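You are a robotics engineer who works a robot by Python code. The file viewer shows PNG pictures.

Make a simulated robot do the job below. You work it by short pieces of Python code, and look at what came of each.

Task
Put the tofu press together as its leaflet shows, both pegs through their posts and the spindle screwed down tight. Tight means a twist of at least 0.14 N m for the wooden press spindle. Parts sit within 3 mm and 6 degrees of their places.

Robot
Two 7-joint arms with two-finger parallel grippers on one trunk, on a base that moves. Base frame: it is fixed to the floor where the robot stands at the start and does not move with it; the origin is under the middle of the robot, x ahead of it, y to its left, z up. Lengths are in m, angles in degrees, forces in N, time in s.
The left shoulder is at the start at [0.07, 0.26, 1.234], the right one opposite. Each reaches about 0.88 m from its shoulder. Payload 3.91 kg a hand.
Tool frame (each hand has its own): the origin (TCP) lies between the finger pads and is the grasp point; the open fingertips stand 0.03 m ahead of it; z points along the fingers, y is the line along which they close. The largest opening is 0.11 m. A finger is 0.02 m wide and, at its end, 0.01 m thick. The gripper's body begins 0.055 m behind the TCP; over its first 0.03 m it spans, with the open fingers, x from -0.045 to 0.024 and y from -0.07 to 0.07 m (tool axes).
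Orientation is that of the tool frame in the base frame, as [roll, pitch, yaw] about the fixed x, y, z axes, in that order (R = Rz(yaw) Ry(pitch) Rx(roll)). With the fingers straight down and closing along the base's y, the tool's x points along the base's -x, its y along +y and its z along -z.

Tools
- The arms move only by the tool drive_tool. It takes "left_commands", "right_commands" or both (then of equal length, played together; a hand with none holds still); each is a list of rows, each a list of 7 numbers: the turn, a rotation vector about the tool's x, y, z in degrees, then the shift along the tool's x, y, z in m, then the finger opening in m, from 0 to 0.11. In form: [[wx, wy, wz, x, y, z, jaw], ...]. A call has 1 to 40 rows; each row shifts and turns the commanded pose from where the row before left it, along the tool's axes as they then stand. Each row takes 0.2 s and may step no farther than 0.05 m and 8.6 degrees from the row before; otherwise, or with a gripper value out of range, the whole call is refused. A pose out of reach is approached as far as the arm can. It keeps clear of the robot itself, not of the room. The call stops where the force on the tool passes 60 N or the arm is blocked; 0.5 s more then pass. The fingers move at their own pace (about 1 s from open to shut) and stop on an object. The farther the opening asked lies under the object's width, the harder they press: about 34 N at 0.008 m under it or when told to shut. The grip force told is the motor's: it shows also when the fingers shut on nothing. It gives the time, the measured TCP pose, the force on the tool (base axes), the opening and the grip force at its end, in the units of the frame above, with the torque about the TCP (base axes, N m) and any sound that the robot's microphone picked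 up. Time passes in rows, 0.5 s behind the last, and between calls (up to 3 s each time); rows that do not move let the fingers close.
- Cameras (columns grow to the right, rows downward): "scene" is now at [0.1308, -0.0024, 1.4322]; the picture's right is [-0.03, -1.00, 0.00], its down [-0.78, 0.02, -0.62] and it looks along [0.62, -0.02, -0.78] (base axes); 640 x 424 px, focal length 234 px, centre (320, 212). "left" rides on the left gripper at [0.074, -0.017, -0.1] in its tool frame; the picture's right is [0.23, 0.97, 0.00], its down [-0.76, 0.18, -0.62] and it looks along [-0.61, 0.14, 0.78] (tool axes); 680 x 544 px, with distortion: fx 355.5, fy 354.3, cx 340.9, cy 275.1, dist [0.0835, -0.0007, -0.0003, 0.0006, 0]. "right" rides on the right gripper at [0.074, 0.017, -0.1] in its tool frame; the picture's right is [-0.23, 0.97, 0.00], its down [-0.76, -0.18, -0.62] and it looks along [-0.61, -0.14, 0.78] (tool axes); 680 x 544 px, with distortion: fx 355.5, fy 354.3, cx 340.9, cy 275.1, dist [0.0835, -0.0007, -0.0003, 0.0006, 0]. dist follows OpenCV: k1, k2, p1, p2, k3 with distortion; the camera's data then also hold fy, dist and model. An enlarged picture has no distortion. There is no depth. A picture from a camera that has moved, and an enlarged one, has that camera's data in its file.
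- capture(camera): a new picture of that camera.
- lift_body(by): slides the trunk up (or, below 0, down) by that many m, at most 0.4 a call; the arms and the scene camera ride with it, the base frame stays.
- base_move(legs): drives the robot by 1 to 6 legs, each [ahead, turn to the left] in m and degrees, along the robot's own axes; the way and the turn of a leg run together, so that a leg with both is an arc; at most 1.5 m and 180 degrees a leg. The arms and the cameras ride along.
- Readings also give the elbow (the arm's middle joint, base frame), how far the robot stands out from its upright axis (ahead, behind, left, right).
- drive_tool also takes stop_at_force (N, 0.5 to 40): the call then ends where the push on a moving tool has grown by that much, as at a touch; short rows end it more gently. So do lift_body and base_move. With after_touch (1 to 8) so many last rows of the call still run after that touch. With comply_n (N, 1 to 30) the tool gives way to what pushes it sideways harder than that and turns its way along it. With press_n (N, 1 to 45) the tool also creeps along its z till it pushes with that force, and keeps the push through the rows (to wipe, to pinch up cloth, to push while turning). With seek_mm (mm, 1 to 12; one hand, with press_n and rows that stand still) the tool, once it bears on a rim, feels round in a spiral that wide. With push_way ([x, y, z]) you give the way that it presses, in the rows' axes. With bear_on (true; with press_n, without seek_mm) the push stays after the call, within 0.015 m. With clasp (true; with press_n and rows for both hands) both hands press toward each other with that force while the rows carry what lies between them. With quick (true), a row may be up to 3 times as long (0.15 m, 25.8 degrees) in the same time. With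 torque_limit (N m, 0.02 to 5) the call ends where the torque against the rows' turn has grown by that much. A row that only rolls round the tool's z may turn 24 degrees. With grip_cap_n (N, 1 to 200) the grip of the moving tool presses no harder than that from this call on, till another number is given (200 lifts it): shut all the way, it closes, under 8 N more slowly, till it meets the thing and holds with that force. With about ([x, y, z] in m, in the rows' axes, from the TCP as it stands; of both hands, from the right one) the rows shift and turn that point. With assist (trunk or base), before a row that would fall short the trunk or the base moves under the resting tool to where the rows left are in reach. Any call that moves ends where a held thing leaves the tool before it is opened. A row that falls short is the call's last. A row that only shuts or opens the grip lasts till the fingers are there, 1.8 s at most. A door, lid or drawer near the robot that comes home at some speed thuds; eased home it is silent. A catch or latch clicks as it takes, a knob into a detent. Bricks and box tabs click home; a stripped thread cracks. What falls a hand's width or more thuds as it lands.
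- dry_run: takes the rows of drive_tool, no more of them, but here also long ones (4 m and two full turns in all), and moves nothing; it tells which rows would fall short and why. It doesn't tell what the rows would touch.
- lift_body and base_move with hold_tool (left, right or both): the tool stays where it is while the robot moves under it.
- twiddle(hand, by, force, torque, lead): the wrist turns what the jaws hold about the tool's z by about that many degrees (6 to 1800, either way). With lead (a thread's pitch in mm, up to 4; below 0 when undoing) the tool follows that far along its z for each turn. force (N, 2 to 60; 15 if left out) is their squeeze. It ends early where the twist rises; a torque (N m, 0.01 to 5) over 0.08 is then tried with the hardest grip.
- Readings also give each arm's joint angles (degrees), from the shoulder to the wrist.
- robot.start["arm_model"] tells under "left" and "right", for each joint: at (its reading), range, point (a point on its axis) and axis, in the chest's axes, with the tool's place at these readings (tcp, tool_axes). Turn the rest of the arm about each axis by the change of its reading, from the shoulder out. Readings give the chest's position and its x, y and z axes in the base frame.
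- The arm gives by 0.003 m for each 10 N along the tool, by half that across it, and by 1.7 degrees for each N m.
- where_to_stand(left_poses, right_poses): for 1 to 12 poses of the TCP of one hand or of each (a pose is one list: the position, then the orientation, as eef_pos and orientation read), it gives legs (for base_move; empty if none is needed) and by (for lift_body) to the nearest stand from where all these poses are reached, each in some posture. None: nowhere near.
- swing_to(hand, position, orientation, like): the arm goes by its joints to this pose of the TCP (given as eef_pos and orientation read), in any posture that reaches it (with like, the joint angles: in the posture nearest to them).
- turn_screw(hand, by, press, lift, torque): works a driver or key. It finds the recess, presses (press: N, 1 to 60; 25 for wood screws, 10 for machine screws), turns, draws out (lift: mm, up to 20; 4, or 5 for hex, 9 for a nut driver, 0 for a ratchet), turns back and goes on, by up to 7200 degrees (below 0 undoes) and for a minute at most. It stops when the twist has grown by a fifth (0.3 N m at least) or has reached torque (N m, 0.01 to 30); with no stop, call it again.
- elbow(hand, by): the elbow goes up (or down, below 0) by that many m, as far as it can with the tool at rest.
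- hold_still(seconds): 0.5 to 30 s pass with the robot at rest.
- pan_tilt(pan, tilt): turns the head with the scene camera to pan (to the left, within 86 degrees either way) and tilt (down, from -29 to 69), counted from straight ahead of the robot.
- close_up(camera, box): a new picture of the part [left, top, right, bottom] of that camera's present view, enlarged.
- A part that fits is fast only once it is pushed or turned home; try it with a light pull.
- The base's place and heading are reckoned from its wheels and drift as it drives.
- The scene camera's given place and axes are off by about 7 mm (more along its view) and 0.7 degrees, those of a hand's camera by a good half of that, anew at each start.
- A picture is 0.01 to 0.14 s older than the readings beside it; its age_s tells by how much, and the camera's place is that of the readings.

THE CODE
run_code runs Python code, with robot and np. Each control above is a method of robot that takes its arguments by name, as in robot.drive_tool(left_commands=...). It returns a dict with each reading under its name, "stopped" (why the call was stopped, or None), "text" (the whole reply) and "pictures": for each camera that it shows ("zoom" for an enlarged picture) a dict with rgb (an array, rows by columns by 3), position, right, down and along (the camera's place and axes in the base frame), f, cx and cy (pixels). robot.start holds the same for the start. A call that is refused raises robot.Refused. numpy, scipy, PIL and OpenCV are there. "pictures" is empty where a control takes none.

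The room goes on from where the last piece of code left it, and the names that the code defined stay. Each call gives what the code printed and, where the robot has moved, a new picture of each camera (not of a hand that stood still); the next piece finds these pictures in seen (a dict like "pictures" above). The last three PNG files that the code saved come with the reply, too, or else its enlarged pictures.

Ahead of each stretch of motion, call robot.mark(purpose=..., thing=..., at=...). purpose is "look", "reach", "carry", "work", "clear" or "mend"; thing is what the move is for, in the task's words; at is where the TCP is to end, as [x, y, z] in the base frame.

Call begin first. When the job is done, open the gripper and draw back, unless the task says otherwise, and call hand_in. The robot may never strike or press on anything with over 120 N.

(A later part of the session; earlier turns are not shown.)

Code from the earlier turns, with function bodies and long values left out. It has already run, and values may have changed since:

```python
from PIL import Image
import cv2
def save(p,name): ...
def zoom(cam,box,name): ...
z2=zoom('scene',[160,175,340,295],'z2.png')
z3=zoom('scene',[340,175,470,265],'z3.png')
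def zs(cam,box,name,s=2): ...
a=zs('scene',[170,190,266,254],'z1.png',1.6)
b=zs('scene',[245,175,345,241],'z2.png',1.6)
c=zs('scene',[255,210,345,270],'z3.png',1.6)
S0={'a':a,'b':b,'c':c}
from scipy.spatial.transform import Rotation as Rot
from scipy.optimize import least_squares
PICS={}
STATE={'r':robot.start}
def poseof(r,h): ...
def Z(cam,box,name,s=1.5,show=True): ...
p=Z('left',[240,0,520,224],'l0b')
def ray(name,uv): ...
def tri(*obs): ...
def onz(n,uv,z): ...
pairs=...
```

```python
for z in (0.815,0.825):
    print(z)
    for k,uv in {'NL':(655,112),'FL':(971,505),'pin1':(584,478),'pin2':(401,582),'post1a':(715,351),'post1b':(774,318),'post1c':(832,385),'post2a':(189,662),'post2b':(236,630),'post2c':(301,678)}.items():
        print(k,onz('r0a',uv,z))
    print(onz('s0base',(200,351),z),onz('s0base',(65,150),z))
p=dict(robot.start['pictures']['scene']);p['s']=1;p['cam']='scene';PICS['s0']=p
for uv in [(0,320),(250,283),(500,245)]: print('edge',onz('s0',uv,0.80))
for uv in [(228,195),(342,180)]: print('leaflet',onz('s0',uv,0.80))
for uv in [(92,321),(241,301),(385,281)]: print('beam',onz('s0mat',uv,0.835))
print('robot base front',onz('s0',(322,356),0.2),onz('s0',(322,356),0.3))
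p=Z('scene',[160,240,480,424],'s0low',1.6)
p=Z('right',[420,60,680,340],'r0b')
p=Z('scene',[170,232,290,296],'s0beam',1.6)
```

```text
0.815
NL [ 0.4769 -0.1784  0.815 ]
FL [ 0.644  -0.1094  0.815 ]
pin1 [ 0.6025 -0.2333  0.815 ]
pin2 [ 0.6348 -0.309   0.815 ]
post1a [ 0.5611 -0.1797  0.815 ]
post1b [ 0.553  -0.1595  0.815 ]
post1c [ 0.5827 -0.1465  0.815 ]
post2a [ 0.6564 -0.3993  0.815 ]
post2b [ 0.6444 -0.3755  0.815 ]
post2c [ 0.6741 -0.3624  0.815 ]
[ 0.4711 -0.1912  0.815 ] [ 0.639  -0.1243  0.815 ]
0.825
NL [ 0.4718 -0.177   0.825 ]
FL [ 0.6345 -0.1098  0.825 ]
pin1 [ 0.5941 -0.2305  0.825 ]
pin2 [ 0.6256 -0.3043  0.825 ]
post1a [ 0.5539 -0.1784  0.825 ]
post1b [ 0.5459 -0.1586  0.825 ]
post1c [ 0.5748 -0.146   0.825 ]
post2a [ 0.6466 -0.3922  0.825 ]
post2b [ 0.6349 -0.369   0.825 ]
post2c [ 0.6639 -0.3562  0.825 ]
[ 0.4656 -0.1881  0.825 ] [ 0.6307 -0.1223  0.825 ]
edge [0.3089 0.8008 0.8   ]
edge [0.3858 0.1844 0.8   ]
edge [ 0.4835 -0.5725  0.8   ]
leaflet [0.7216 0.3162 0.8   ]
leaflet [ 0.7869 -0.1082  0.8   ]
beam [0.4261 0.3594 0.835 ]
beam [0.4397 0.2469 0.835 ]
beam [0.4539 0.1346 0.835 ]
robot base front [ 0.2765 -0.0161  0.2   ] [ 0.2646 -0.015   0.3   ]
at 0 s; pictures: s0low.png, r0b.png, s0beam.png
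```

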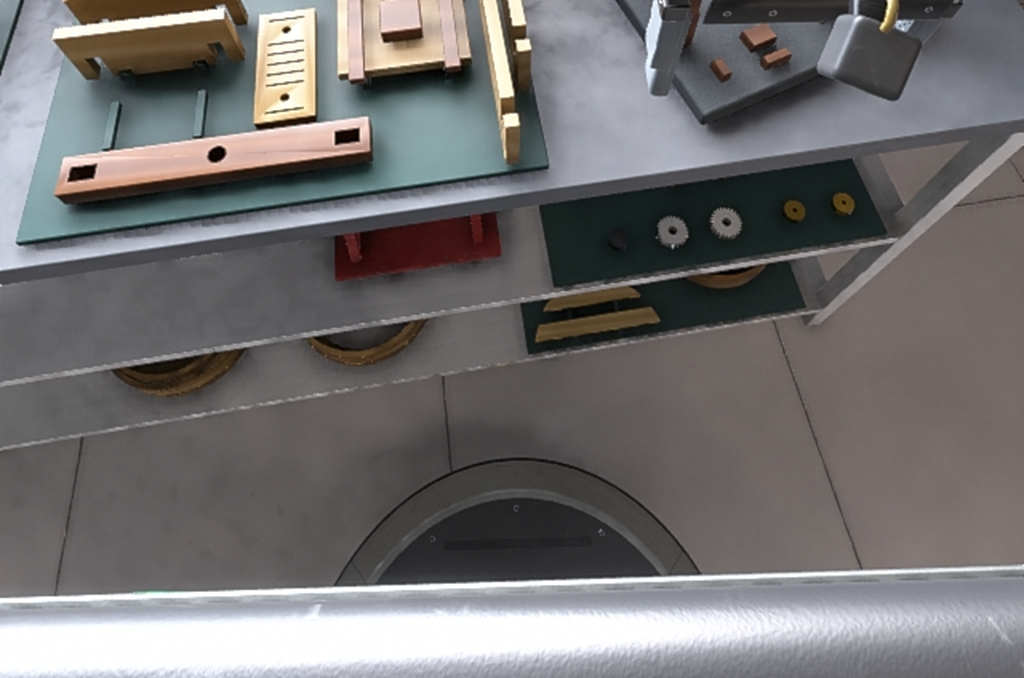

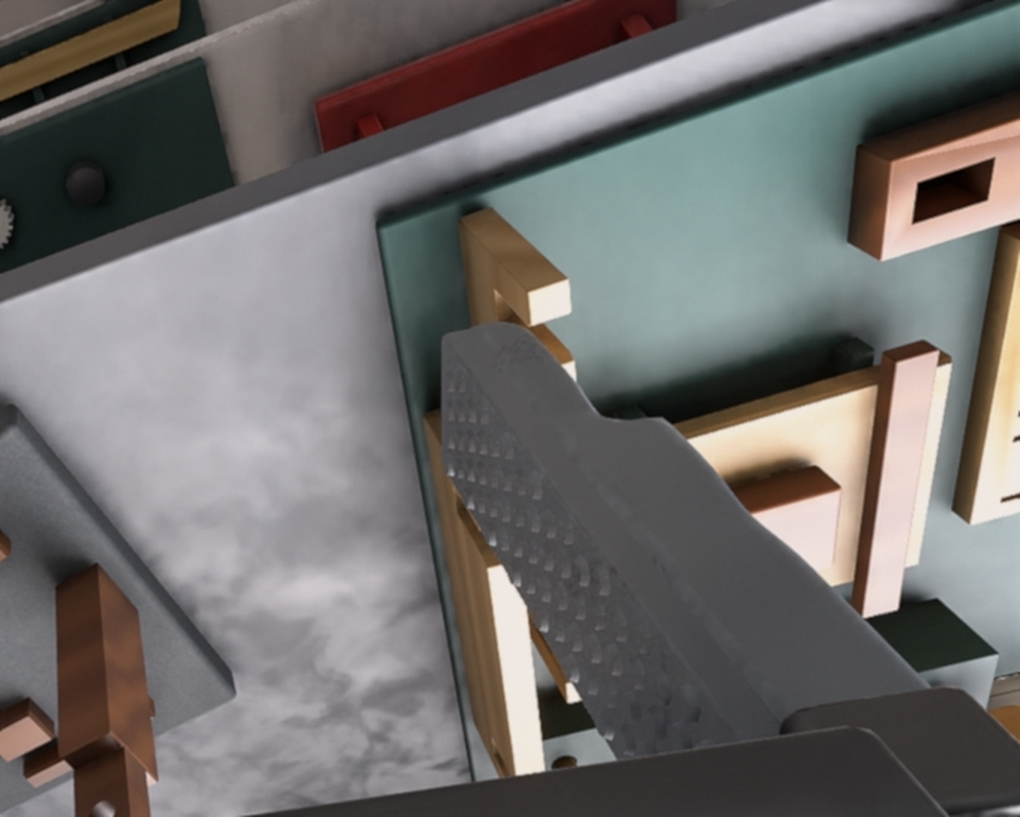

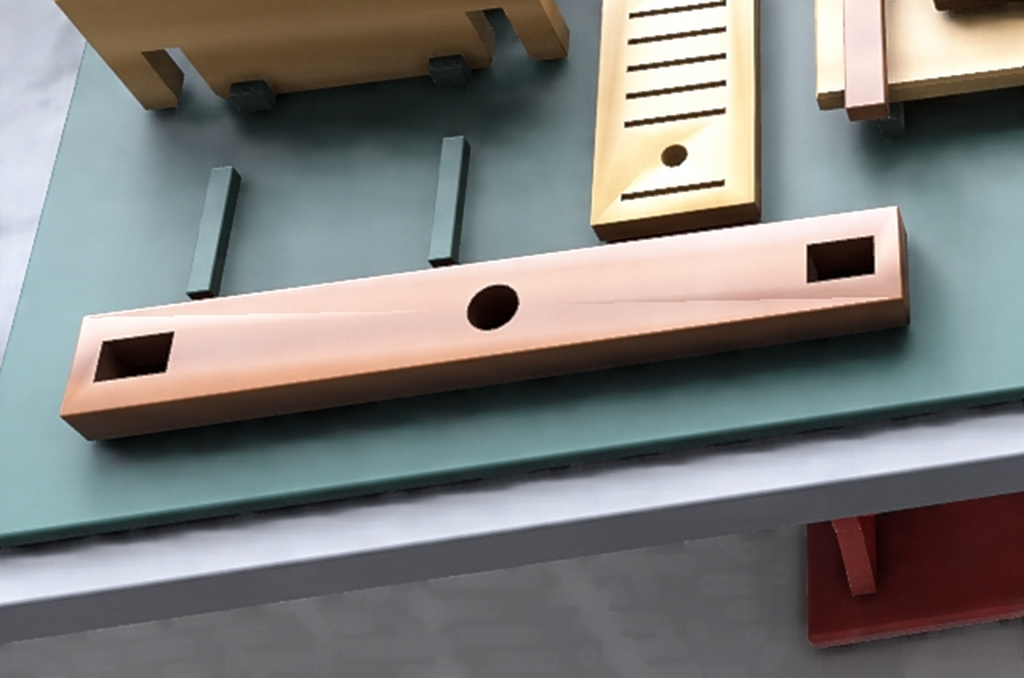

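```python
AM=robot.start['arm_model']
def Rz(a): return Rot.from_euler('z',a,degrees=True).as_matrix()
def Ry(a): return Rot.from_euler('y',a,degrees=True).as_matrix()
def Rx(a): return Rot.from_euler('x',a,degrees=True).as_matrix()
R0=np.diag([-1.,1,-1])
def Rdown(psi): return Rz(psi)@R0
def eul(R): return Rot.from_matrix(R).as_euler('xyz',degrees=True)
def rodr(ax,a):
    K=np.array([[0,-ax[2],ax[1]],[ax[2],0,-ax[0]],[-ax[1],ax[0],0]]);return np.eye(3)+np.sin(a)*K+(1-np.cos(a))*K@K
def fk(h,q,full=False):
    m=AM[h];R=np.eye(3);t=np.zeros(3);pts=[];axs=[]
    for i in range(7):
        ax=np.array(m['axis'][i]);ax=ax/np.linalg.norm(ax);p=np.array(m['point'][i])
        pts.append(R@p+t);axs.append(R@ax)
        Ri=rodr(ax,np.radians(q[i]-m['at'][i]));ti=p-Ri@p
        t=R@ti+t;R=R@Ri
    P=R@np.array(m['tcp'])+t;Rt=R@np.array(m['tool_axes']).T
    return (P,Rt,np.array(pts),np.array(axs)) if full else (P,Rt)
def ik(h,P,R,q0,it=80,marg=3):
    q=np.array(q0,float);rg=np.array(AM[h]['range'])
    for k in range(it):
        p,Rt,pts,axs=fk(h,q,True)
        e=np.r_[P-p,0.2*Rot.from_matrix(R@Rt.T).as_rotvec()]
        if np.linalg.norm(e)<1e-4:break
        J=np.vstack([np.cross(axs,p-pts).T,0.2*axs.T])
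        act=np.ones(7,bool)
        for _ in range(3):
            Ja=J*act;dq=np.degrees(Ja.T@np.linalg.solve(Ja@Ja.T+1e-4*np.eye(6),e))
            bad=((q<=rg[:,0]+marg+1e-6)&(dq<0))|((q>=rg[:,1]-marg-1e-6)&(dq>0))
            if not bad.any():break
            act&=~bad
        dq*=min(1,15/max(1e-9,abs(dq).max()))
        q=np.clip(q+dq,rg[:,0]+marg,rg[:,1]-marg)
    return q,np.linalg.norm(e)
PO={'board':([0.565,0.213,0.835],7.3),'boardP':([0.623,-0.29,0.847],-67),'w1':([0.53,0.002,0.87],7.3),'wPn':([0.564,-0.291,0.88],-67),'wPf':([0.666,-0.249,0.88],-67),
'e1':([0.553,0.332,0.885],-82.7),'e2':([0.597,0.336,0.885],-82.7),'eP':([0.586,-0.203,0.9],-157),'beam':([0.44,0.247,0.84],-82.7),'sp':([0.69,0.18,0.89],-82.7),'spP':([0.615,-0.27,1.03],-67)}
poses=[list(p)+list(eul(Rdown(a))) for p,a in PO.values()]
print(robot.where_to_stand(right_poses=poses)['text'])
q0=robot.start['right_joint angles']
for (bx,by,th,dz) in [(0.08,0.018,25,-0.08),(0.08,0.021,30,-0.05),(0.08,0.025,35,-0.05),(0.08,0.046,30,-0.05),(0.08,0.046,30,0),(0.08,0.056,35,0)]:
    print(bx,by,th,dz)
    for k,(p,a) in PO.items():
        Pc=Rz(-th)@(np.array(p)-[bx,by,1.2334+dz]);q,e=ik('right',Pc,Rdown(a-th),q0)
        print('  ',k,np.round(q),round(e,4))
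```

```text
legs: [[0.0, 71.6], [0.2372, 0.0], [0.0, -56.6]]
by: 0.0
0.08 0.018 25 -0.08
   board [  97.    0. -115.   86.  -66.    9. -167.] 0.0
   boardP [ 122.   77. -138.  118.  -71.   -2. -140.] 0.0
   w1 [ 104.   30. -114.  130.  -69.   -2. -154.] 0.0
   wPn [ 137.   83. -144.  133.  -81.   -1. -131.] 0.0012
   wPf [ 113.   69. -123.  111.  -77.    3. -138.] 0.0
   e1 [  96.  -20. -107.   47.  -79.   17.  -94.] 0.0007
   e2 [ 100.  -20. -123.   46.  -66.   31.  -92.] 0.0091
   eP [  97.  -20. -144.  141.  -81.  -17. -169.] 0.4765
   beam [  97.  -10. -110.   95.  -68.    5.  -57.] 0.0
   sp [ 100.    5. -114.   65.  -73.   19. -102.] 0.0001
   spP [ 153.   65. -144.  124.  -81.   21. -129.] 0.0311
0.08 0.021 30 -0.05
   board [  94.    7. -116.   91.  -65.    4. -164.] 0.0
   boardP [ 126.   87. -144.  118.  -73.   -7. -144.] 0.0
   w1 [ 100.   36. -117.  134.  -69.   -9. -153.] 0.0
   wPn [  72.   94.  -83.  133.  -81.   -6. -135.] 0.0001
   wPf [ 121.   77. -137.  114.  -72.   -0. -139.] 0.0
   e1 [  96.  -11. -113.   61.  -71.   17.  -83.] 0.0001
   e2 [  95.  -13. -116.   48.  -72.   22.  -94.] 0.0
   eP [  89.  -20. -144.  141.  -81.   -9. -169.] 0.4669
   beam [  94.   -5. -112.   99.  -67.    0.  -54.] 0.0
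   sp [  98.   14. -114.   74.  -70.   14.  -97.] 0.0
   spP [ 148.   70. -144.  127.  -81.   15. -124.] 0.0713
0.08 0.025 35 -0.05
   board [  95.   15. -116.   98.  -65.    1. -160.] 0.0001
   boardP [ 105.   98. -118.  119.  -79.   -9. -147.] 0.0
   w1 [ 106.   39. -129.  139.  -62.  -12. -150.] 0.0
   wPn [  84.  104.  -96.  134.  -81.   -7. -138.] 0.0
   wPf [ 134.   89. -144.  115.  -81.   -3. -142.] 0.0012
   e1 [  97.   -2. -112.   72.  -71.   13.  -77.] 0.0
   e2 [  96.   -3. -114.   62.  -72.   17.  -86.] 0.0
   eP [  83.  -20. -144.  141.  -81.   -1. -169.] 0.4616
   beam [  94.    1. -113.  106.  -67.   -2.  -49.] 0.0
   sp [  99.   23. -115.   83.  -70.   11.  -92.] 0.0
   spP [ 146.   70. -144.  134.  -81.   14. -112.] 0.121
0.08 0.046 30 -0.05
   board [  95.   11. -116.   96.  -65.    2. -163.] 0.0
   boardP [ 130.   92. -144.  116.  -78.   -7. -150.] 0.0
   w1 [ 102.   39. -121.  136.  -67.  -10. -154.] 0.0
   wPn [  78.   98.  -89.  131.  -80.   -6. -141.] 0.0
   wPf [ 125.   81. -139.  112.  -74.   -1. -144.] 0.0
   e1 [  97.   -6. -112.   70.  -71.   14.  -79.] 0.0
   e2 [  96.   -7. -114.   59.  -71.   18.  -89.] 0.0
   eP [  87.  -20. -144.  141.  -81.   -5. -169.] 0.4749
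   beam [  94.   -2. -113.  105.  -67.   -2.  -51.] 0.0
   sp [  99.   18. -114.   79.  -70.   12.  -96.] 0.0
   spP [ 146.   72. -144.  123.  -81.   14. -128.] 0.0934
0.08 0.046 30 0
   board [  89.   10. -118.   91.  -62.   -2. -166.] 0.0
   boardP [ 115.   88. -144.  112.  -62.  -10. -152.] 0.0
   w1 [  93.   39. -120.  131.  -66.  -17. -159.] 0.0
   wPn [ 125.  100. -140.  126.  -81.  -13. -146.] 0.0
   wPf [ 114.   79. -139.  109.  -64.   -4. -146.] 0.0
   e1 [  91.   -7. -113.   67.  -69.   10.  -82.] 0.0
   e2 [  90.   -9. -115.   55.  -69.   15.  -91.] 0.0
   eP [  85.  -20. -144.  141.  -81.   -8. -169.] 0.4688
   beam [  88.   -3. -115.  100.  -66.   -7.  -55.] 0.0
   sp [  93.   17. -115.   76.  -67.    9.  -97.] 0.0
   spP [ 140.   77. -144.  121.  -81.    8. -134.] 0.069
0.08 0.056 35 0
   board [  89.   18. -118.   99.  -62.   -5. -162.] 0.0
   boardP [ 128.  105. -143.  111.  -79.  -14. -159.] 0.0
   w1 [ 103.   40. -140.  136.  -52.  -21. -158.] 0.0
   wPn [ 103.  109. -119.  126.  -79.  -13. -151.] 0.0
   wPf [ 126.   92. -144.  110.  -74.   -7. -151.] 0.0001
   e1 [  92.    2. -113.   78.  -68.    7.  -75.] 0.0
   e2 [  91.    2. -114.   68.  -68.   10.  -84.] 0.0
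   eP [  78.  -20. -144.  141.  -81.   -1. -169.] 0.4647
   beam [  88.    4. -116.  108.  -65.  -10.  -50.] 0.0
   sp [  94.   27. -116.   85.  -66.    6.  -93.] 0.0
   spP [ 134.   82. -144.  117.  -81.    4. -136.] 0.1196
at 0 s; pictures: scene
```

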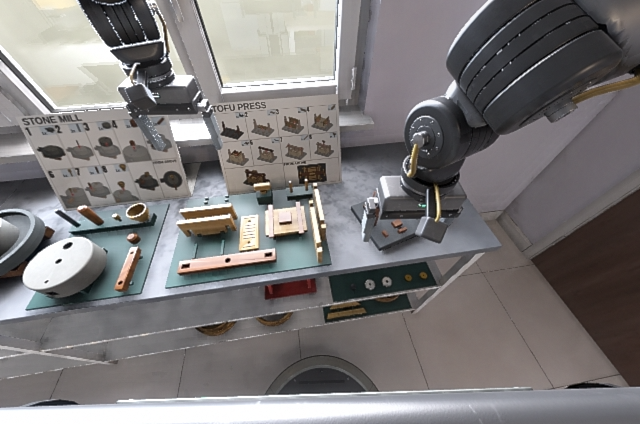

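```python
RG=np.array(AM['right']['range']);MID=RG.mean(1);HALF=(RG[:,1]-RG[:,0])/2
def ik2(h,P,R,q0,w=0.002):
    def f(q):
        p,Rt=fk(h,q)
        return np.r_[P-p,0.2*Rot.from_matrix(R@Rt.T).as_rotvec(),w*((q-MID)/HALF)[:6]**4]
    lo=RG[:,0].copy();hi=RG[:,1].copy();lo[6]=-720;hi[6]=720
    s=least_squares(f,np.clip(q0,lo+.1,hi-.1),bounds=(lo,hi),x_scale=30,max_nfev=60)
    q=s.x;q[6]=(q[6]+180)%360-180
    return q,np.linalg.norm(s.fun[:6])
def Rtilt(psi,t): return Rz(psi)@Ry(-t)@R0   # fingers lean forward by t, camera under
PO2={k:(p,Rdown(a)) for k,(p,a) in PO.items()}
PO2['pegL']=([0.571-0.92*0.045,-0.166-0.39*0.045,0.94],Rtilt(23,90))
PO2['pegL0']=([0.571-0.92*0.1,-0.166-0.39*0.1,0.94],Rtilt(23,90))
PO2['pegR']=([0.659-0.92*0.045,-0.374-0.39*0.045,0.94],Rtilt(23,90))
PO2['pegL45']=([0.571-0.92*0.06,-0.166-0.39*0.06,0.955],Rtilt(23,45))
PO2['pegR45']=([0.659-0.92*0.06,-0.374-0.39*0.06,0.955],Rtilt(23,45))
PO2['pick45']=([0.70,0.03,0.88],Rtilt(7,45))
for (bx,by,th,dz) in [(0.07,0.225,15,0),(0.07,0.18,15,0),(0.07,0.14,22,0),(0.06,0.2,7,0)]:
    print(bx,by,th,dz)
    for k,(p,R) in PO2.items():
        Pc=Rz(-th)@(np.array(p)-[bx,by,1.2334+dz]);q,e=ik2('right',Pc,Rz(-th)@R,[90,40,-100,110,-60,0,-100])
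        print('  ',k,np.round(q),round(e,4))
```

```text
0.07 0.225 15 0
   board [  89.   17. -117.  101.  -63.   -6. -179.] 0.0
   boardP [  81.   76. -105.   80.  -66.    2.  176.] 0.0
   w1 [  93.   52. -119.  126.  -67.  -14.  169.] 0.0
   wPn [  78.   87.  -96.   96.  -72.   -2. -179.] 0.0
   wPf [  92.   69. -114.   78.  -69.    5. -178.] 0.0
   e1 [  95.   -0. -117.   90.  -63.    5.  -82.] 0.0
   e2 [  94.   -1. -117.   79.  -64.    9.  -91.] 0.0
   eP [  98.   78. -115.  105.  -73.   -3.  -72.] 0.0
   beam [  89.    5. -120.  118.  -64.  -14.  -62.] 0.0
   sp [  95.   19. -118.   80.  -64.    9. -111.] 0.0
   spP [ 143.   74. -147.   93.  -84.   12. -175.] 0.001
   pegL [  91.   67. -147.  143.  -84. -115. -156.] 0.1167
   pegL0 [ 120.  147. -147.  118.    1.   25.   45.] 0.0013
   pegR [ 152.  131. -134.   69.  -38.   42.   36.] 0.0
   pegL45 [ 32. 111. -88. 134.  11. -17.  81.] 0.0001
   pegR45 [ 31. 106. -82.  88.   7.  24.  89.] 0.0001
   pick45 [ 54.  57. -74. 114. -44. -58. 123.] 0.0
0.07 0.18 15 0
   board [  88.   10. -117.   95.  -63.   -4. -178.] 0.0
   boardP [  83.   74. -106.   87.  -66.   -1. -175.] 0.0
   w1 [  93.   43. -119.  125.  -66.  -13.  176.] 0.0
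   wPn [  85.   84. -104.  103.  -72.   -4. -170.] 0.0
   wPf [  93.   67. -115.   84.  -68.    3. -170.] 0.0
   e1 [  94.   -7. -116.   80.  -65.    8.  -84.] 0.0
   e2 [  93.   -8. -117.   68.  -65.   13.  -94.] 0.0
   eP [  99.   73. -117.  110.  -72.   -4.  -62.] 0.0
   beam [  89.   -1. -118.  111.  -64.  -11.  -63.] 0.0
   sp [  94.   13. -119.   74.  -64.   12. -109.] 0.0
   spP [ 137.   73. -140.  100.  -84.   12. -166.] 0.0
   pegL [  89.   63. -145.  144.  -84. -115. -157.] 0.1031
   pegL0 [-53.  76. -35. 122.  76.  13.  48.] 0.0
   pegR [ 148.  135. -136.   81.  -28.   36.   42.] 0.0
   pegL45 [ 20. 108. -77. 140.  14. -27.  81.] 0.0
   pegR45 [ 33. 108. -81.  97.   4.  16.  88.] 0.0
   pick45 [ 61.  50. -82. 113. -52. -61. 136.] 0.0
0.07 0.14 22 0
   board [  89.   13. -117.   97.  -63.   -5. -173.] 0.0
   boardP [  73.   83.  -96.   96.  -67.   -4. -169.] 0.0
   w1 [  93.   46. -120.  129.  -66.  -16. -175.] 0.0
   wPn [  -8.   98.  -22.  112.  -59.   -4. -161.] 0.0
   wPf [  92.   76. -112.   93.  -70.   -1. -164.] 0.0
   e1 [  94.   -4. -117.   80.  -64.    9.  -80.] 0.0
   e2 [  93.   -4. -117.   69.  -65.   12.  -89.] 0.0
   eP [  97.   81. -113.  117.  -75.   -7.  -56.] 0.0
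   beam [  89.    1. -118.  111.  -64.  -10.  -58.] 0.0
   sp [  95.   18. -118.   79.  -64.   10. -103.] 0.0
   spP [ 144.   77. -147.  105.  -84.   10. -158.] 0.0328
   pegL [  79.   70. -134.  144.  -84. -115. -161.] 0.1065
   pegL0 [  72.   73. -131.  144.  -84. -115. -161.] 0.1338
   pegR [ 131.  139. -136.   90.   -8.   35.   53.] 0.0
   pegL45 [  69.  114. -116.  144.    1.  -30.   78.] 0.0055
   pegR45 [  74.  118. -106.  105.  -15.   11.   79.] 0.0
   pick45 [ 71.  51. -96. 117. -60. -63. 157.] 0.0
0.06 0.2 7 0
   board [  88.    3. -116.   86.  -64.   -0.  173.] 0.0
   boardP [  86.   60. -111.   75.  -66.    4. -180.] 0.0
   w1 [  94.   36. -119.  116.  -65.   -9.  168.] 0.0
   wPn [  94.   70. -114.   93.  -69.    0. -173.] 0.0
   wPf [  92.   52. -117.   71.  -67.    9. -175.] 0.0
   e1 [  93.  -15. -115.   70.  -66.   11.  -94.] 0.0
   e2 [  91.  -18. -117.   55.  -67.   16. -105.] 0.0001
   eP [  99.   60. -119.  100.  -69.    1.  -67.] 0.0
   beam [  89.   -5. -117.  105.  -64.   -8.  -72.] 0.0
   sp [  93.    1. -120.   59.  -66.   17. -120.] 0.0
   spP [ 124.   59. -134.   89.  -76.   17. -170.] 0.0
   pegL [  91.   51. -147.  138.  -84. -115. -151.] 0.0967
   pegL0 [  91.   57. -147.  144.  -84. -115. -156.] 0.1116
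   pegR [ -5.  75. -42.  70.  49.  30.  90.] 0.0001
   pegL45 [ 20.  98. -55. 134. -10. -25.  89.] 0.0
   pegR45 [ 31.  95. -58.  90. -19.  17.  80.] 0.0
   pick45 [ 63.  42. -82. 104. -46. -56. 124.] 0.0001
at 0 s; pictures: none, as the robot has not moved
```

```python
def tiles(cam,boxes,prefix):
    for i,b in enumerate(boxes): Z(cam,b,f'{prefix}{i}',1.5 if cam!='scene' else 1.6,show=False)
tiles('right',[[200,240,320,336],[290,195,410,291],[290,265,410,361],[200,290,320,386],[440,110,560,206],[560,80,680,176],[560,170,680,266],[440,235,560,331],[140,220,260,316]],'r0t')
tiles('left',[[0,0,120,96],[30,100,150,196],[120,0,240,96],[120,70,240,166],[200,130,320,226],[240,0,400,128],[320,60,500,204]],'l0t')
robot.mark(purpose='look',thing='room to the left of the robot',at=[0.3583,-0.1455,1.0951])
r=robot.pan_tilt(pan=60,tilt=35); STATE['r']=r; print(r['text'])
```

```text
time: 1.7
left_eef_pos: [0.5486, 0.2633, 1.159]
left_orientation: [-180.0, 0.0, -180.0]
left_ft_force: [1.1, 0.5, -0.5]
left_wrist_torque: [0.0, -0.01, 0.01]
left_opening: 0.1099
left_finger_force: 0.1
left_joint angles: [125.2, 28.8, -114.2, 91.5, -83.6, 30.2, 147.9]
left_elbow: [0.3583, 0.417, 1.4229]
right_eef_pos: [0.3583, -0.1455, 1.0951]
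right_orientation: [179.9, 0.1, -179.9]
right_ft_force: [-0.3, 0.0, 0.6]
right_wrist_torque: [0.01, 0.0, -0.02]
right_opening: 0.1098
right_finger_force: 0.1
right_joint angles: [122.9, 22.6, -101.1, 138.2, -68.2, 21.4, -153.2]
right_elbow: [0.3764, -0.3768, 1.4249]
trunk travel left (down, up): [-0.744, 0.196]
robot x, y, heading: [0.0018, -0.0005, 0.1]
stands out: [0.602, 0.284, 0.497, 0.45]
chest position: [0.0, 0.0007, 1.2334]
chest axes: [[1.0, 0.0, -0.0002], [0.0, 1.0, 0.0], [0.0002, 0.0, 1.0]]
head pan, tilt: [60.0, 35.0]
at 2 s; pictures: scene, 036_zoom.png, 037_zoom.png, 038_zoom.png
```

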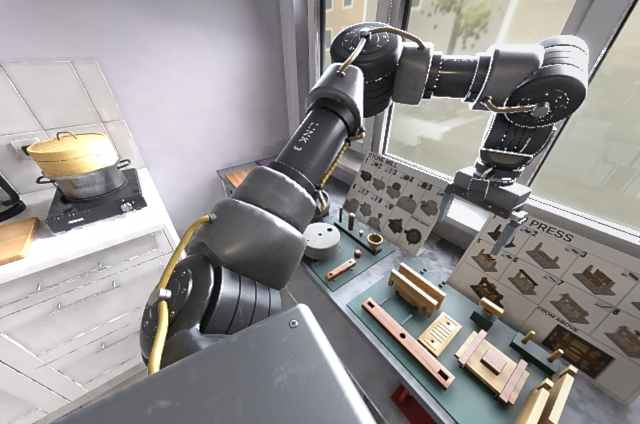

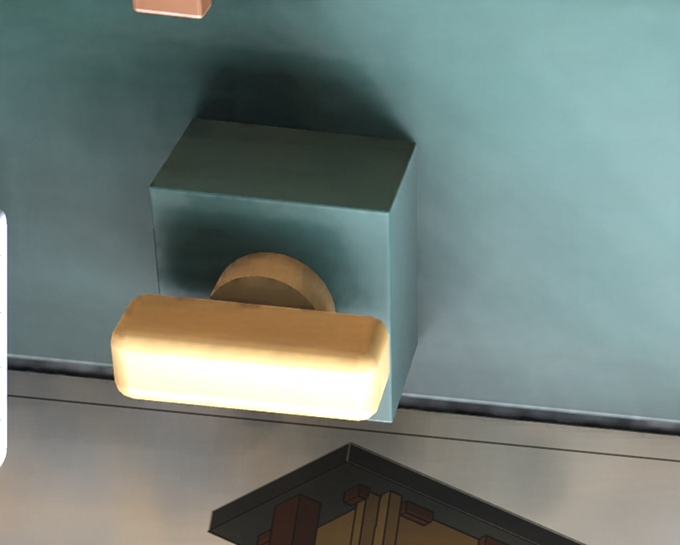

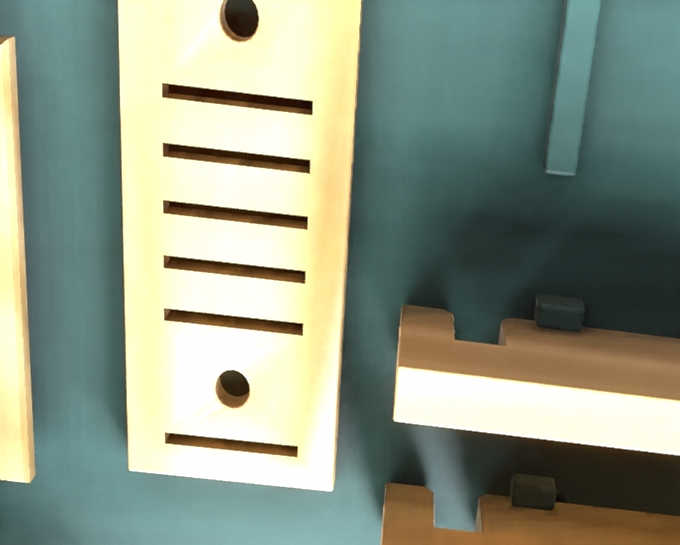

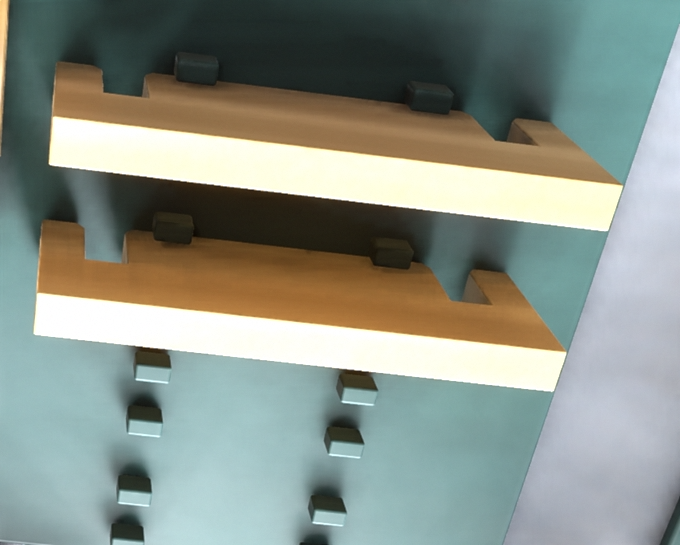

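```python
p=dict(seen['scene']);p['s']=1;p['cam']='scene';PICS['s1']=p
for uv in [(165,222),(0,268),(50,230),(147,207)]: print('counter',onz('s1',uv,0.9),onz('s1',uv,0.85))
for uv in [(60,408),(140,365)]: print('floor',onz('s1',uv,0.0))
print(onz('s1',(72,150),1.12))
```

```text
counter [-0.065   1.0151  0.9   ] [-0.0796  1.0988  0.85  ]
counter [-0.5146  1.0047  0.9   ] [-0.5695  1.0874  0.85  ]
counter [-0.4395  1.1745  0.9   ] [-0.4876  1.2725  0.85  ]
counter [-0.1287  1.1738  0.9   ] [-0.149   1.2716  0.85  ]
floor [-0.822   1.0626  0.    ]
floor [-0.488   1.0911 -0.    ]
[-0.3127  1.3793  1.12  ]
at 2 s; pictures: none, as the robot has not moved
```

```python
robot.mark(purpose='reach',thing='tofu press parts (stand where the right arm reaches parts and press)',at=[0.446,0.167,1.095])
r=robot.base_move(legs=[[0,75],[0.23,0],[0,-61]]); print(r['stopped'],r['robot x, y, heading'])
r=robot.pan_tilt(pan=-40,tilt=50); STATE['r']=r; print(r['text'])
```

```text
None [0.0567, 0.2231, 15.1]
time: 12.0
left_eef_pos: [0.5176, 0.6188, 1.1586]
left_orientation: [180.0, 0.0, -164.8]
left_ft_force: [-1.1, 0.3, 0.7]
left_wrist_torque: [0.03, -0.01, 0.02]
left_opening: 0.1099
left_finger_force: 0.0
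left_joint angles: [125.1, 28.9, -114.1, 91.6, -83.8, 30.1, 147.8]
left_elbow: [0.2938, 0.7167, 1.4221]
right_eef_pos: [0.4416, 0.175, 1.0943]
right_orientation: [179.9, 0.1, -164.9]
right_ft_force: [-0.1, -0.3, 0.0]
right_wrist_torque: [-0.01, 0.01, 0.0]
right_opening: 0.1098
right_finger_force: 0.1
right_joint angles: [122.8, 22.6, -101.0, 138.1, -68.3, 21.5, -153.3]
right_elbow: [0.5179, -0.0448, 1.425]
trunk travel left (down, up): [-0.744, 0.196]
robot x, y, heading: [0.0567, 0.2231, 15.2]
stands out: [0.602, 0.284, 0.498, 0.451]
chest position: [0.0565, 0.221, 1.2339]
chest axes: [[0.9652, 0.2614, -0.0002], [-0.2614, 0.9652, 0.0], [0.0002, 0.0001, 1.0]]
head pan, tilt: [-39.9, 50.0]
at 12 s; pictures: scene, right, left
```

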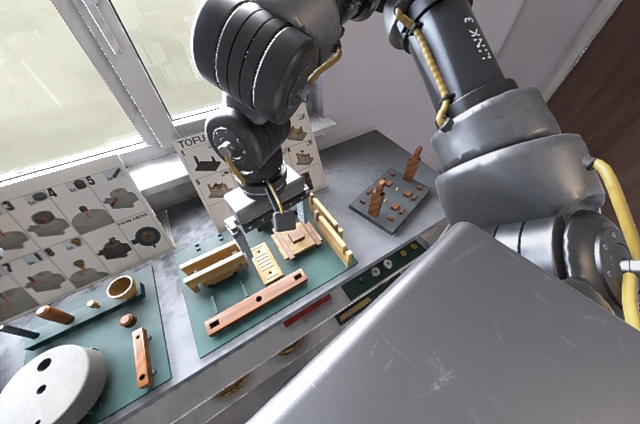

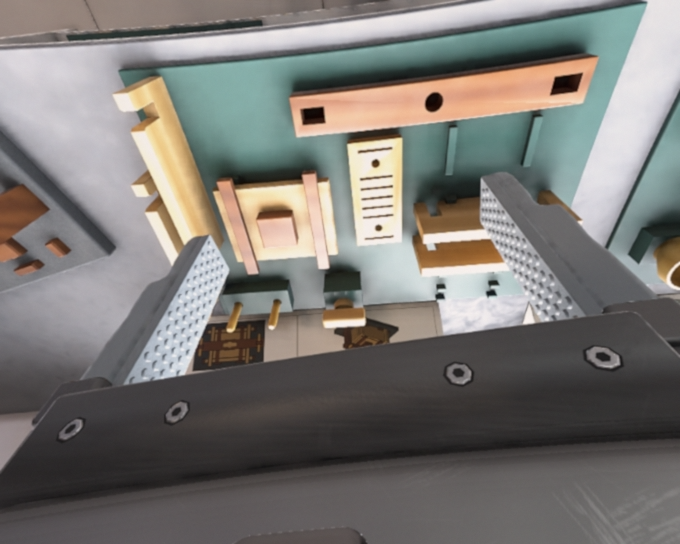

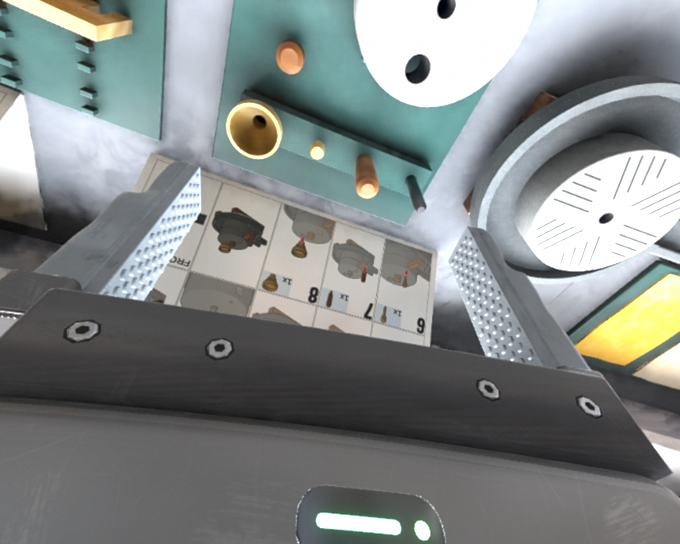

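```python
import time
V={}
def mosaic(cam,box,zoomf,name):
    W,H=(640,424) if cam=='scene' else (680,544)
    tw,th=W/zoomf,H/zoomf
    nx=max(1,int(np.ceil((box[2]-box[0]-tw)/(tw*0.93)-1e-6))+1);ny=max(1,int(np.ceil((box[3]-box[1]-th)/(th*0.93)-1e-6))+1)
    ts=[]
    for x in np.linspace(box[0],max(box[0],box[2]-tw),nx):
        for y in np.linspace(box[1],max(box[1],box[3]-th),ny):
            ts.append(robot.close_up(camera=cam,box=[int(x),int(y),min(W,int(x+tw)),min(H,int(y+th))])['pictures']['zoom'])
    f=max(t['f'] for t in ts) if len(ts)==1 else float(np.median([t['f'] for t in ts]))
    x0=min(-t['cx']/t['f'] for t in ts);x1=max((t['rgb'].shape[1]-t['cx'])/t['f'] for t in ts)
    y0=min(-t['cy']/t['f'] for t in ts);y1=max((t['rgb'].shape[0]-t['cy'])/t['f'] for t in ts)
    w,h=int(round((x1-x0)*f)),int(round((y1-y0)*f));cx,cy=-x0*f,-y0*f
    acc=np.zeros((h,w,3),np.float32);ws=np.zeros((h,w),np.float32)
    for t in ts:
        s=f/t['f'];M=np.array([[s,0,cx-0.5-s*(t['cx']-0.5)],[0,s,cy-0.5-s*(t['cy']-0.5)]])
        hh,ww=t['rgb'].shape[:2];yy,xx=np.mgrid[:hh,:ww]
        wt=(np.minimum(np.minimum(xx,ww-1-xx),60)*np.minimum(np.minimum(yy,hh-1-yy),60)).astype(np.float32)+1e-3
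        wt=cv2.warpAffine(wt,M,(w,h));acc+=cv2.warpAffine(t['rgb'].astype(np.float32),M,(w,h),flags=cv2.INTER_CUBIC,borderMode=cv2.BORDER_REPLICATE)*wt[...,None];ws+=wt
    t=ts[0]
    v=dict(rgb=np.clip(acc/np.maximum(ws,1e-6)[...,None],0,255).astype(np.uint8),f=f,cx=cx,cy=cy,cam=cam,P=np.array(t['position']),R=Rot.from_matrix(np.c_[t['right'],t['down'],t['along']]).as_matrix(),tool=poseof(STATE['r'],'right'),q=np.array(STATE['r']['right_joint angles']),open=STATE['r']['right_opening'])
    V[name]=v;return v
CROPS={}
def show(name,box=None,out=None,W=1100,img=None,grid=False):
    v=V[name];im=v['rgb'] if img is None else img
    if box is None: box=[0,0,im.shape[1],im.shape[0]]
    box=[int(round(b)) for b in box]
    s=min(W/(box[2]-box[0]),W/(box[3]-box[1]));out=out or name
    I=Image.fromarray(im).crop(box).resize((int(round((box[2]-box[0])*s)),int(round((box[3]-box[1])*s))),Image.LANCZOS)
    I.save(out+'.png');CROPS[out]=(name,box[0],box[1],s);return I
t0=time.time()
v=mosaic('right',[0,0,680,400],3,'A');print(v['rgb'].shape,time.time()-t0)
P,R=v['tool'];print(R.T@(v['P']-P),R.T@v['R'])
v=mosaic('scene',[340,135,446,241],6,'Sp');print(v['rgb'].shape,time.time()-t0)
v=mosaic('scene',[160,180,365,365],5,'Sm');print(v['rgb'].shape,time.time()-t0)
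show('A',W=1400);show('Sp');show('Sm')
```

```text
(1192, 2006, 3) 18.126248359680176
[ 0.0753  0.0177 -0.1016] [[-0.2263 -0.7623 -0.6063]
 [ 0.9741 -0.1762 -0.1419]
 [ 0.0014 -0.6227  0.7824]]
(637, 644, 3) 19.96910548210144
(927, 1027, 3) 25.096720218658447
at 12 s; pictures: A.png, Sp.png, Sm.png
```

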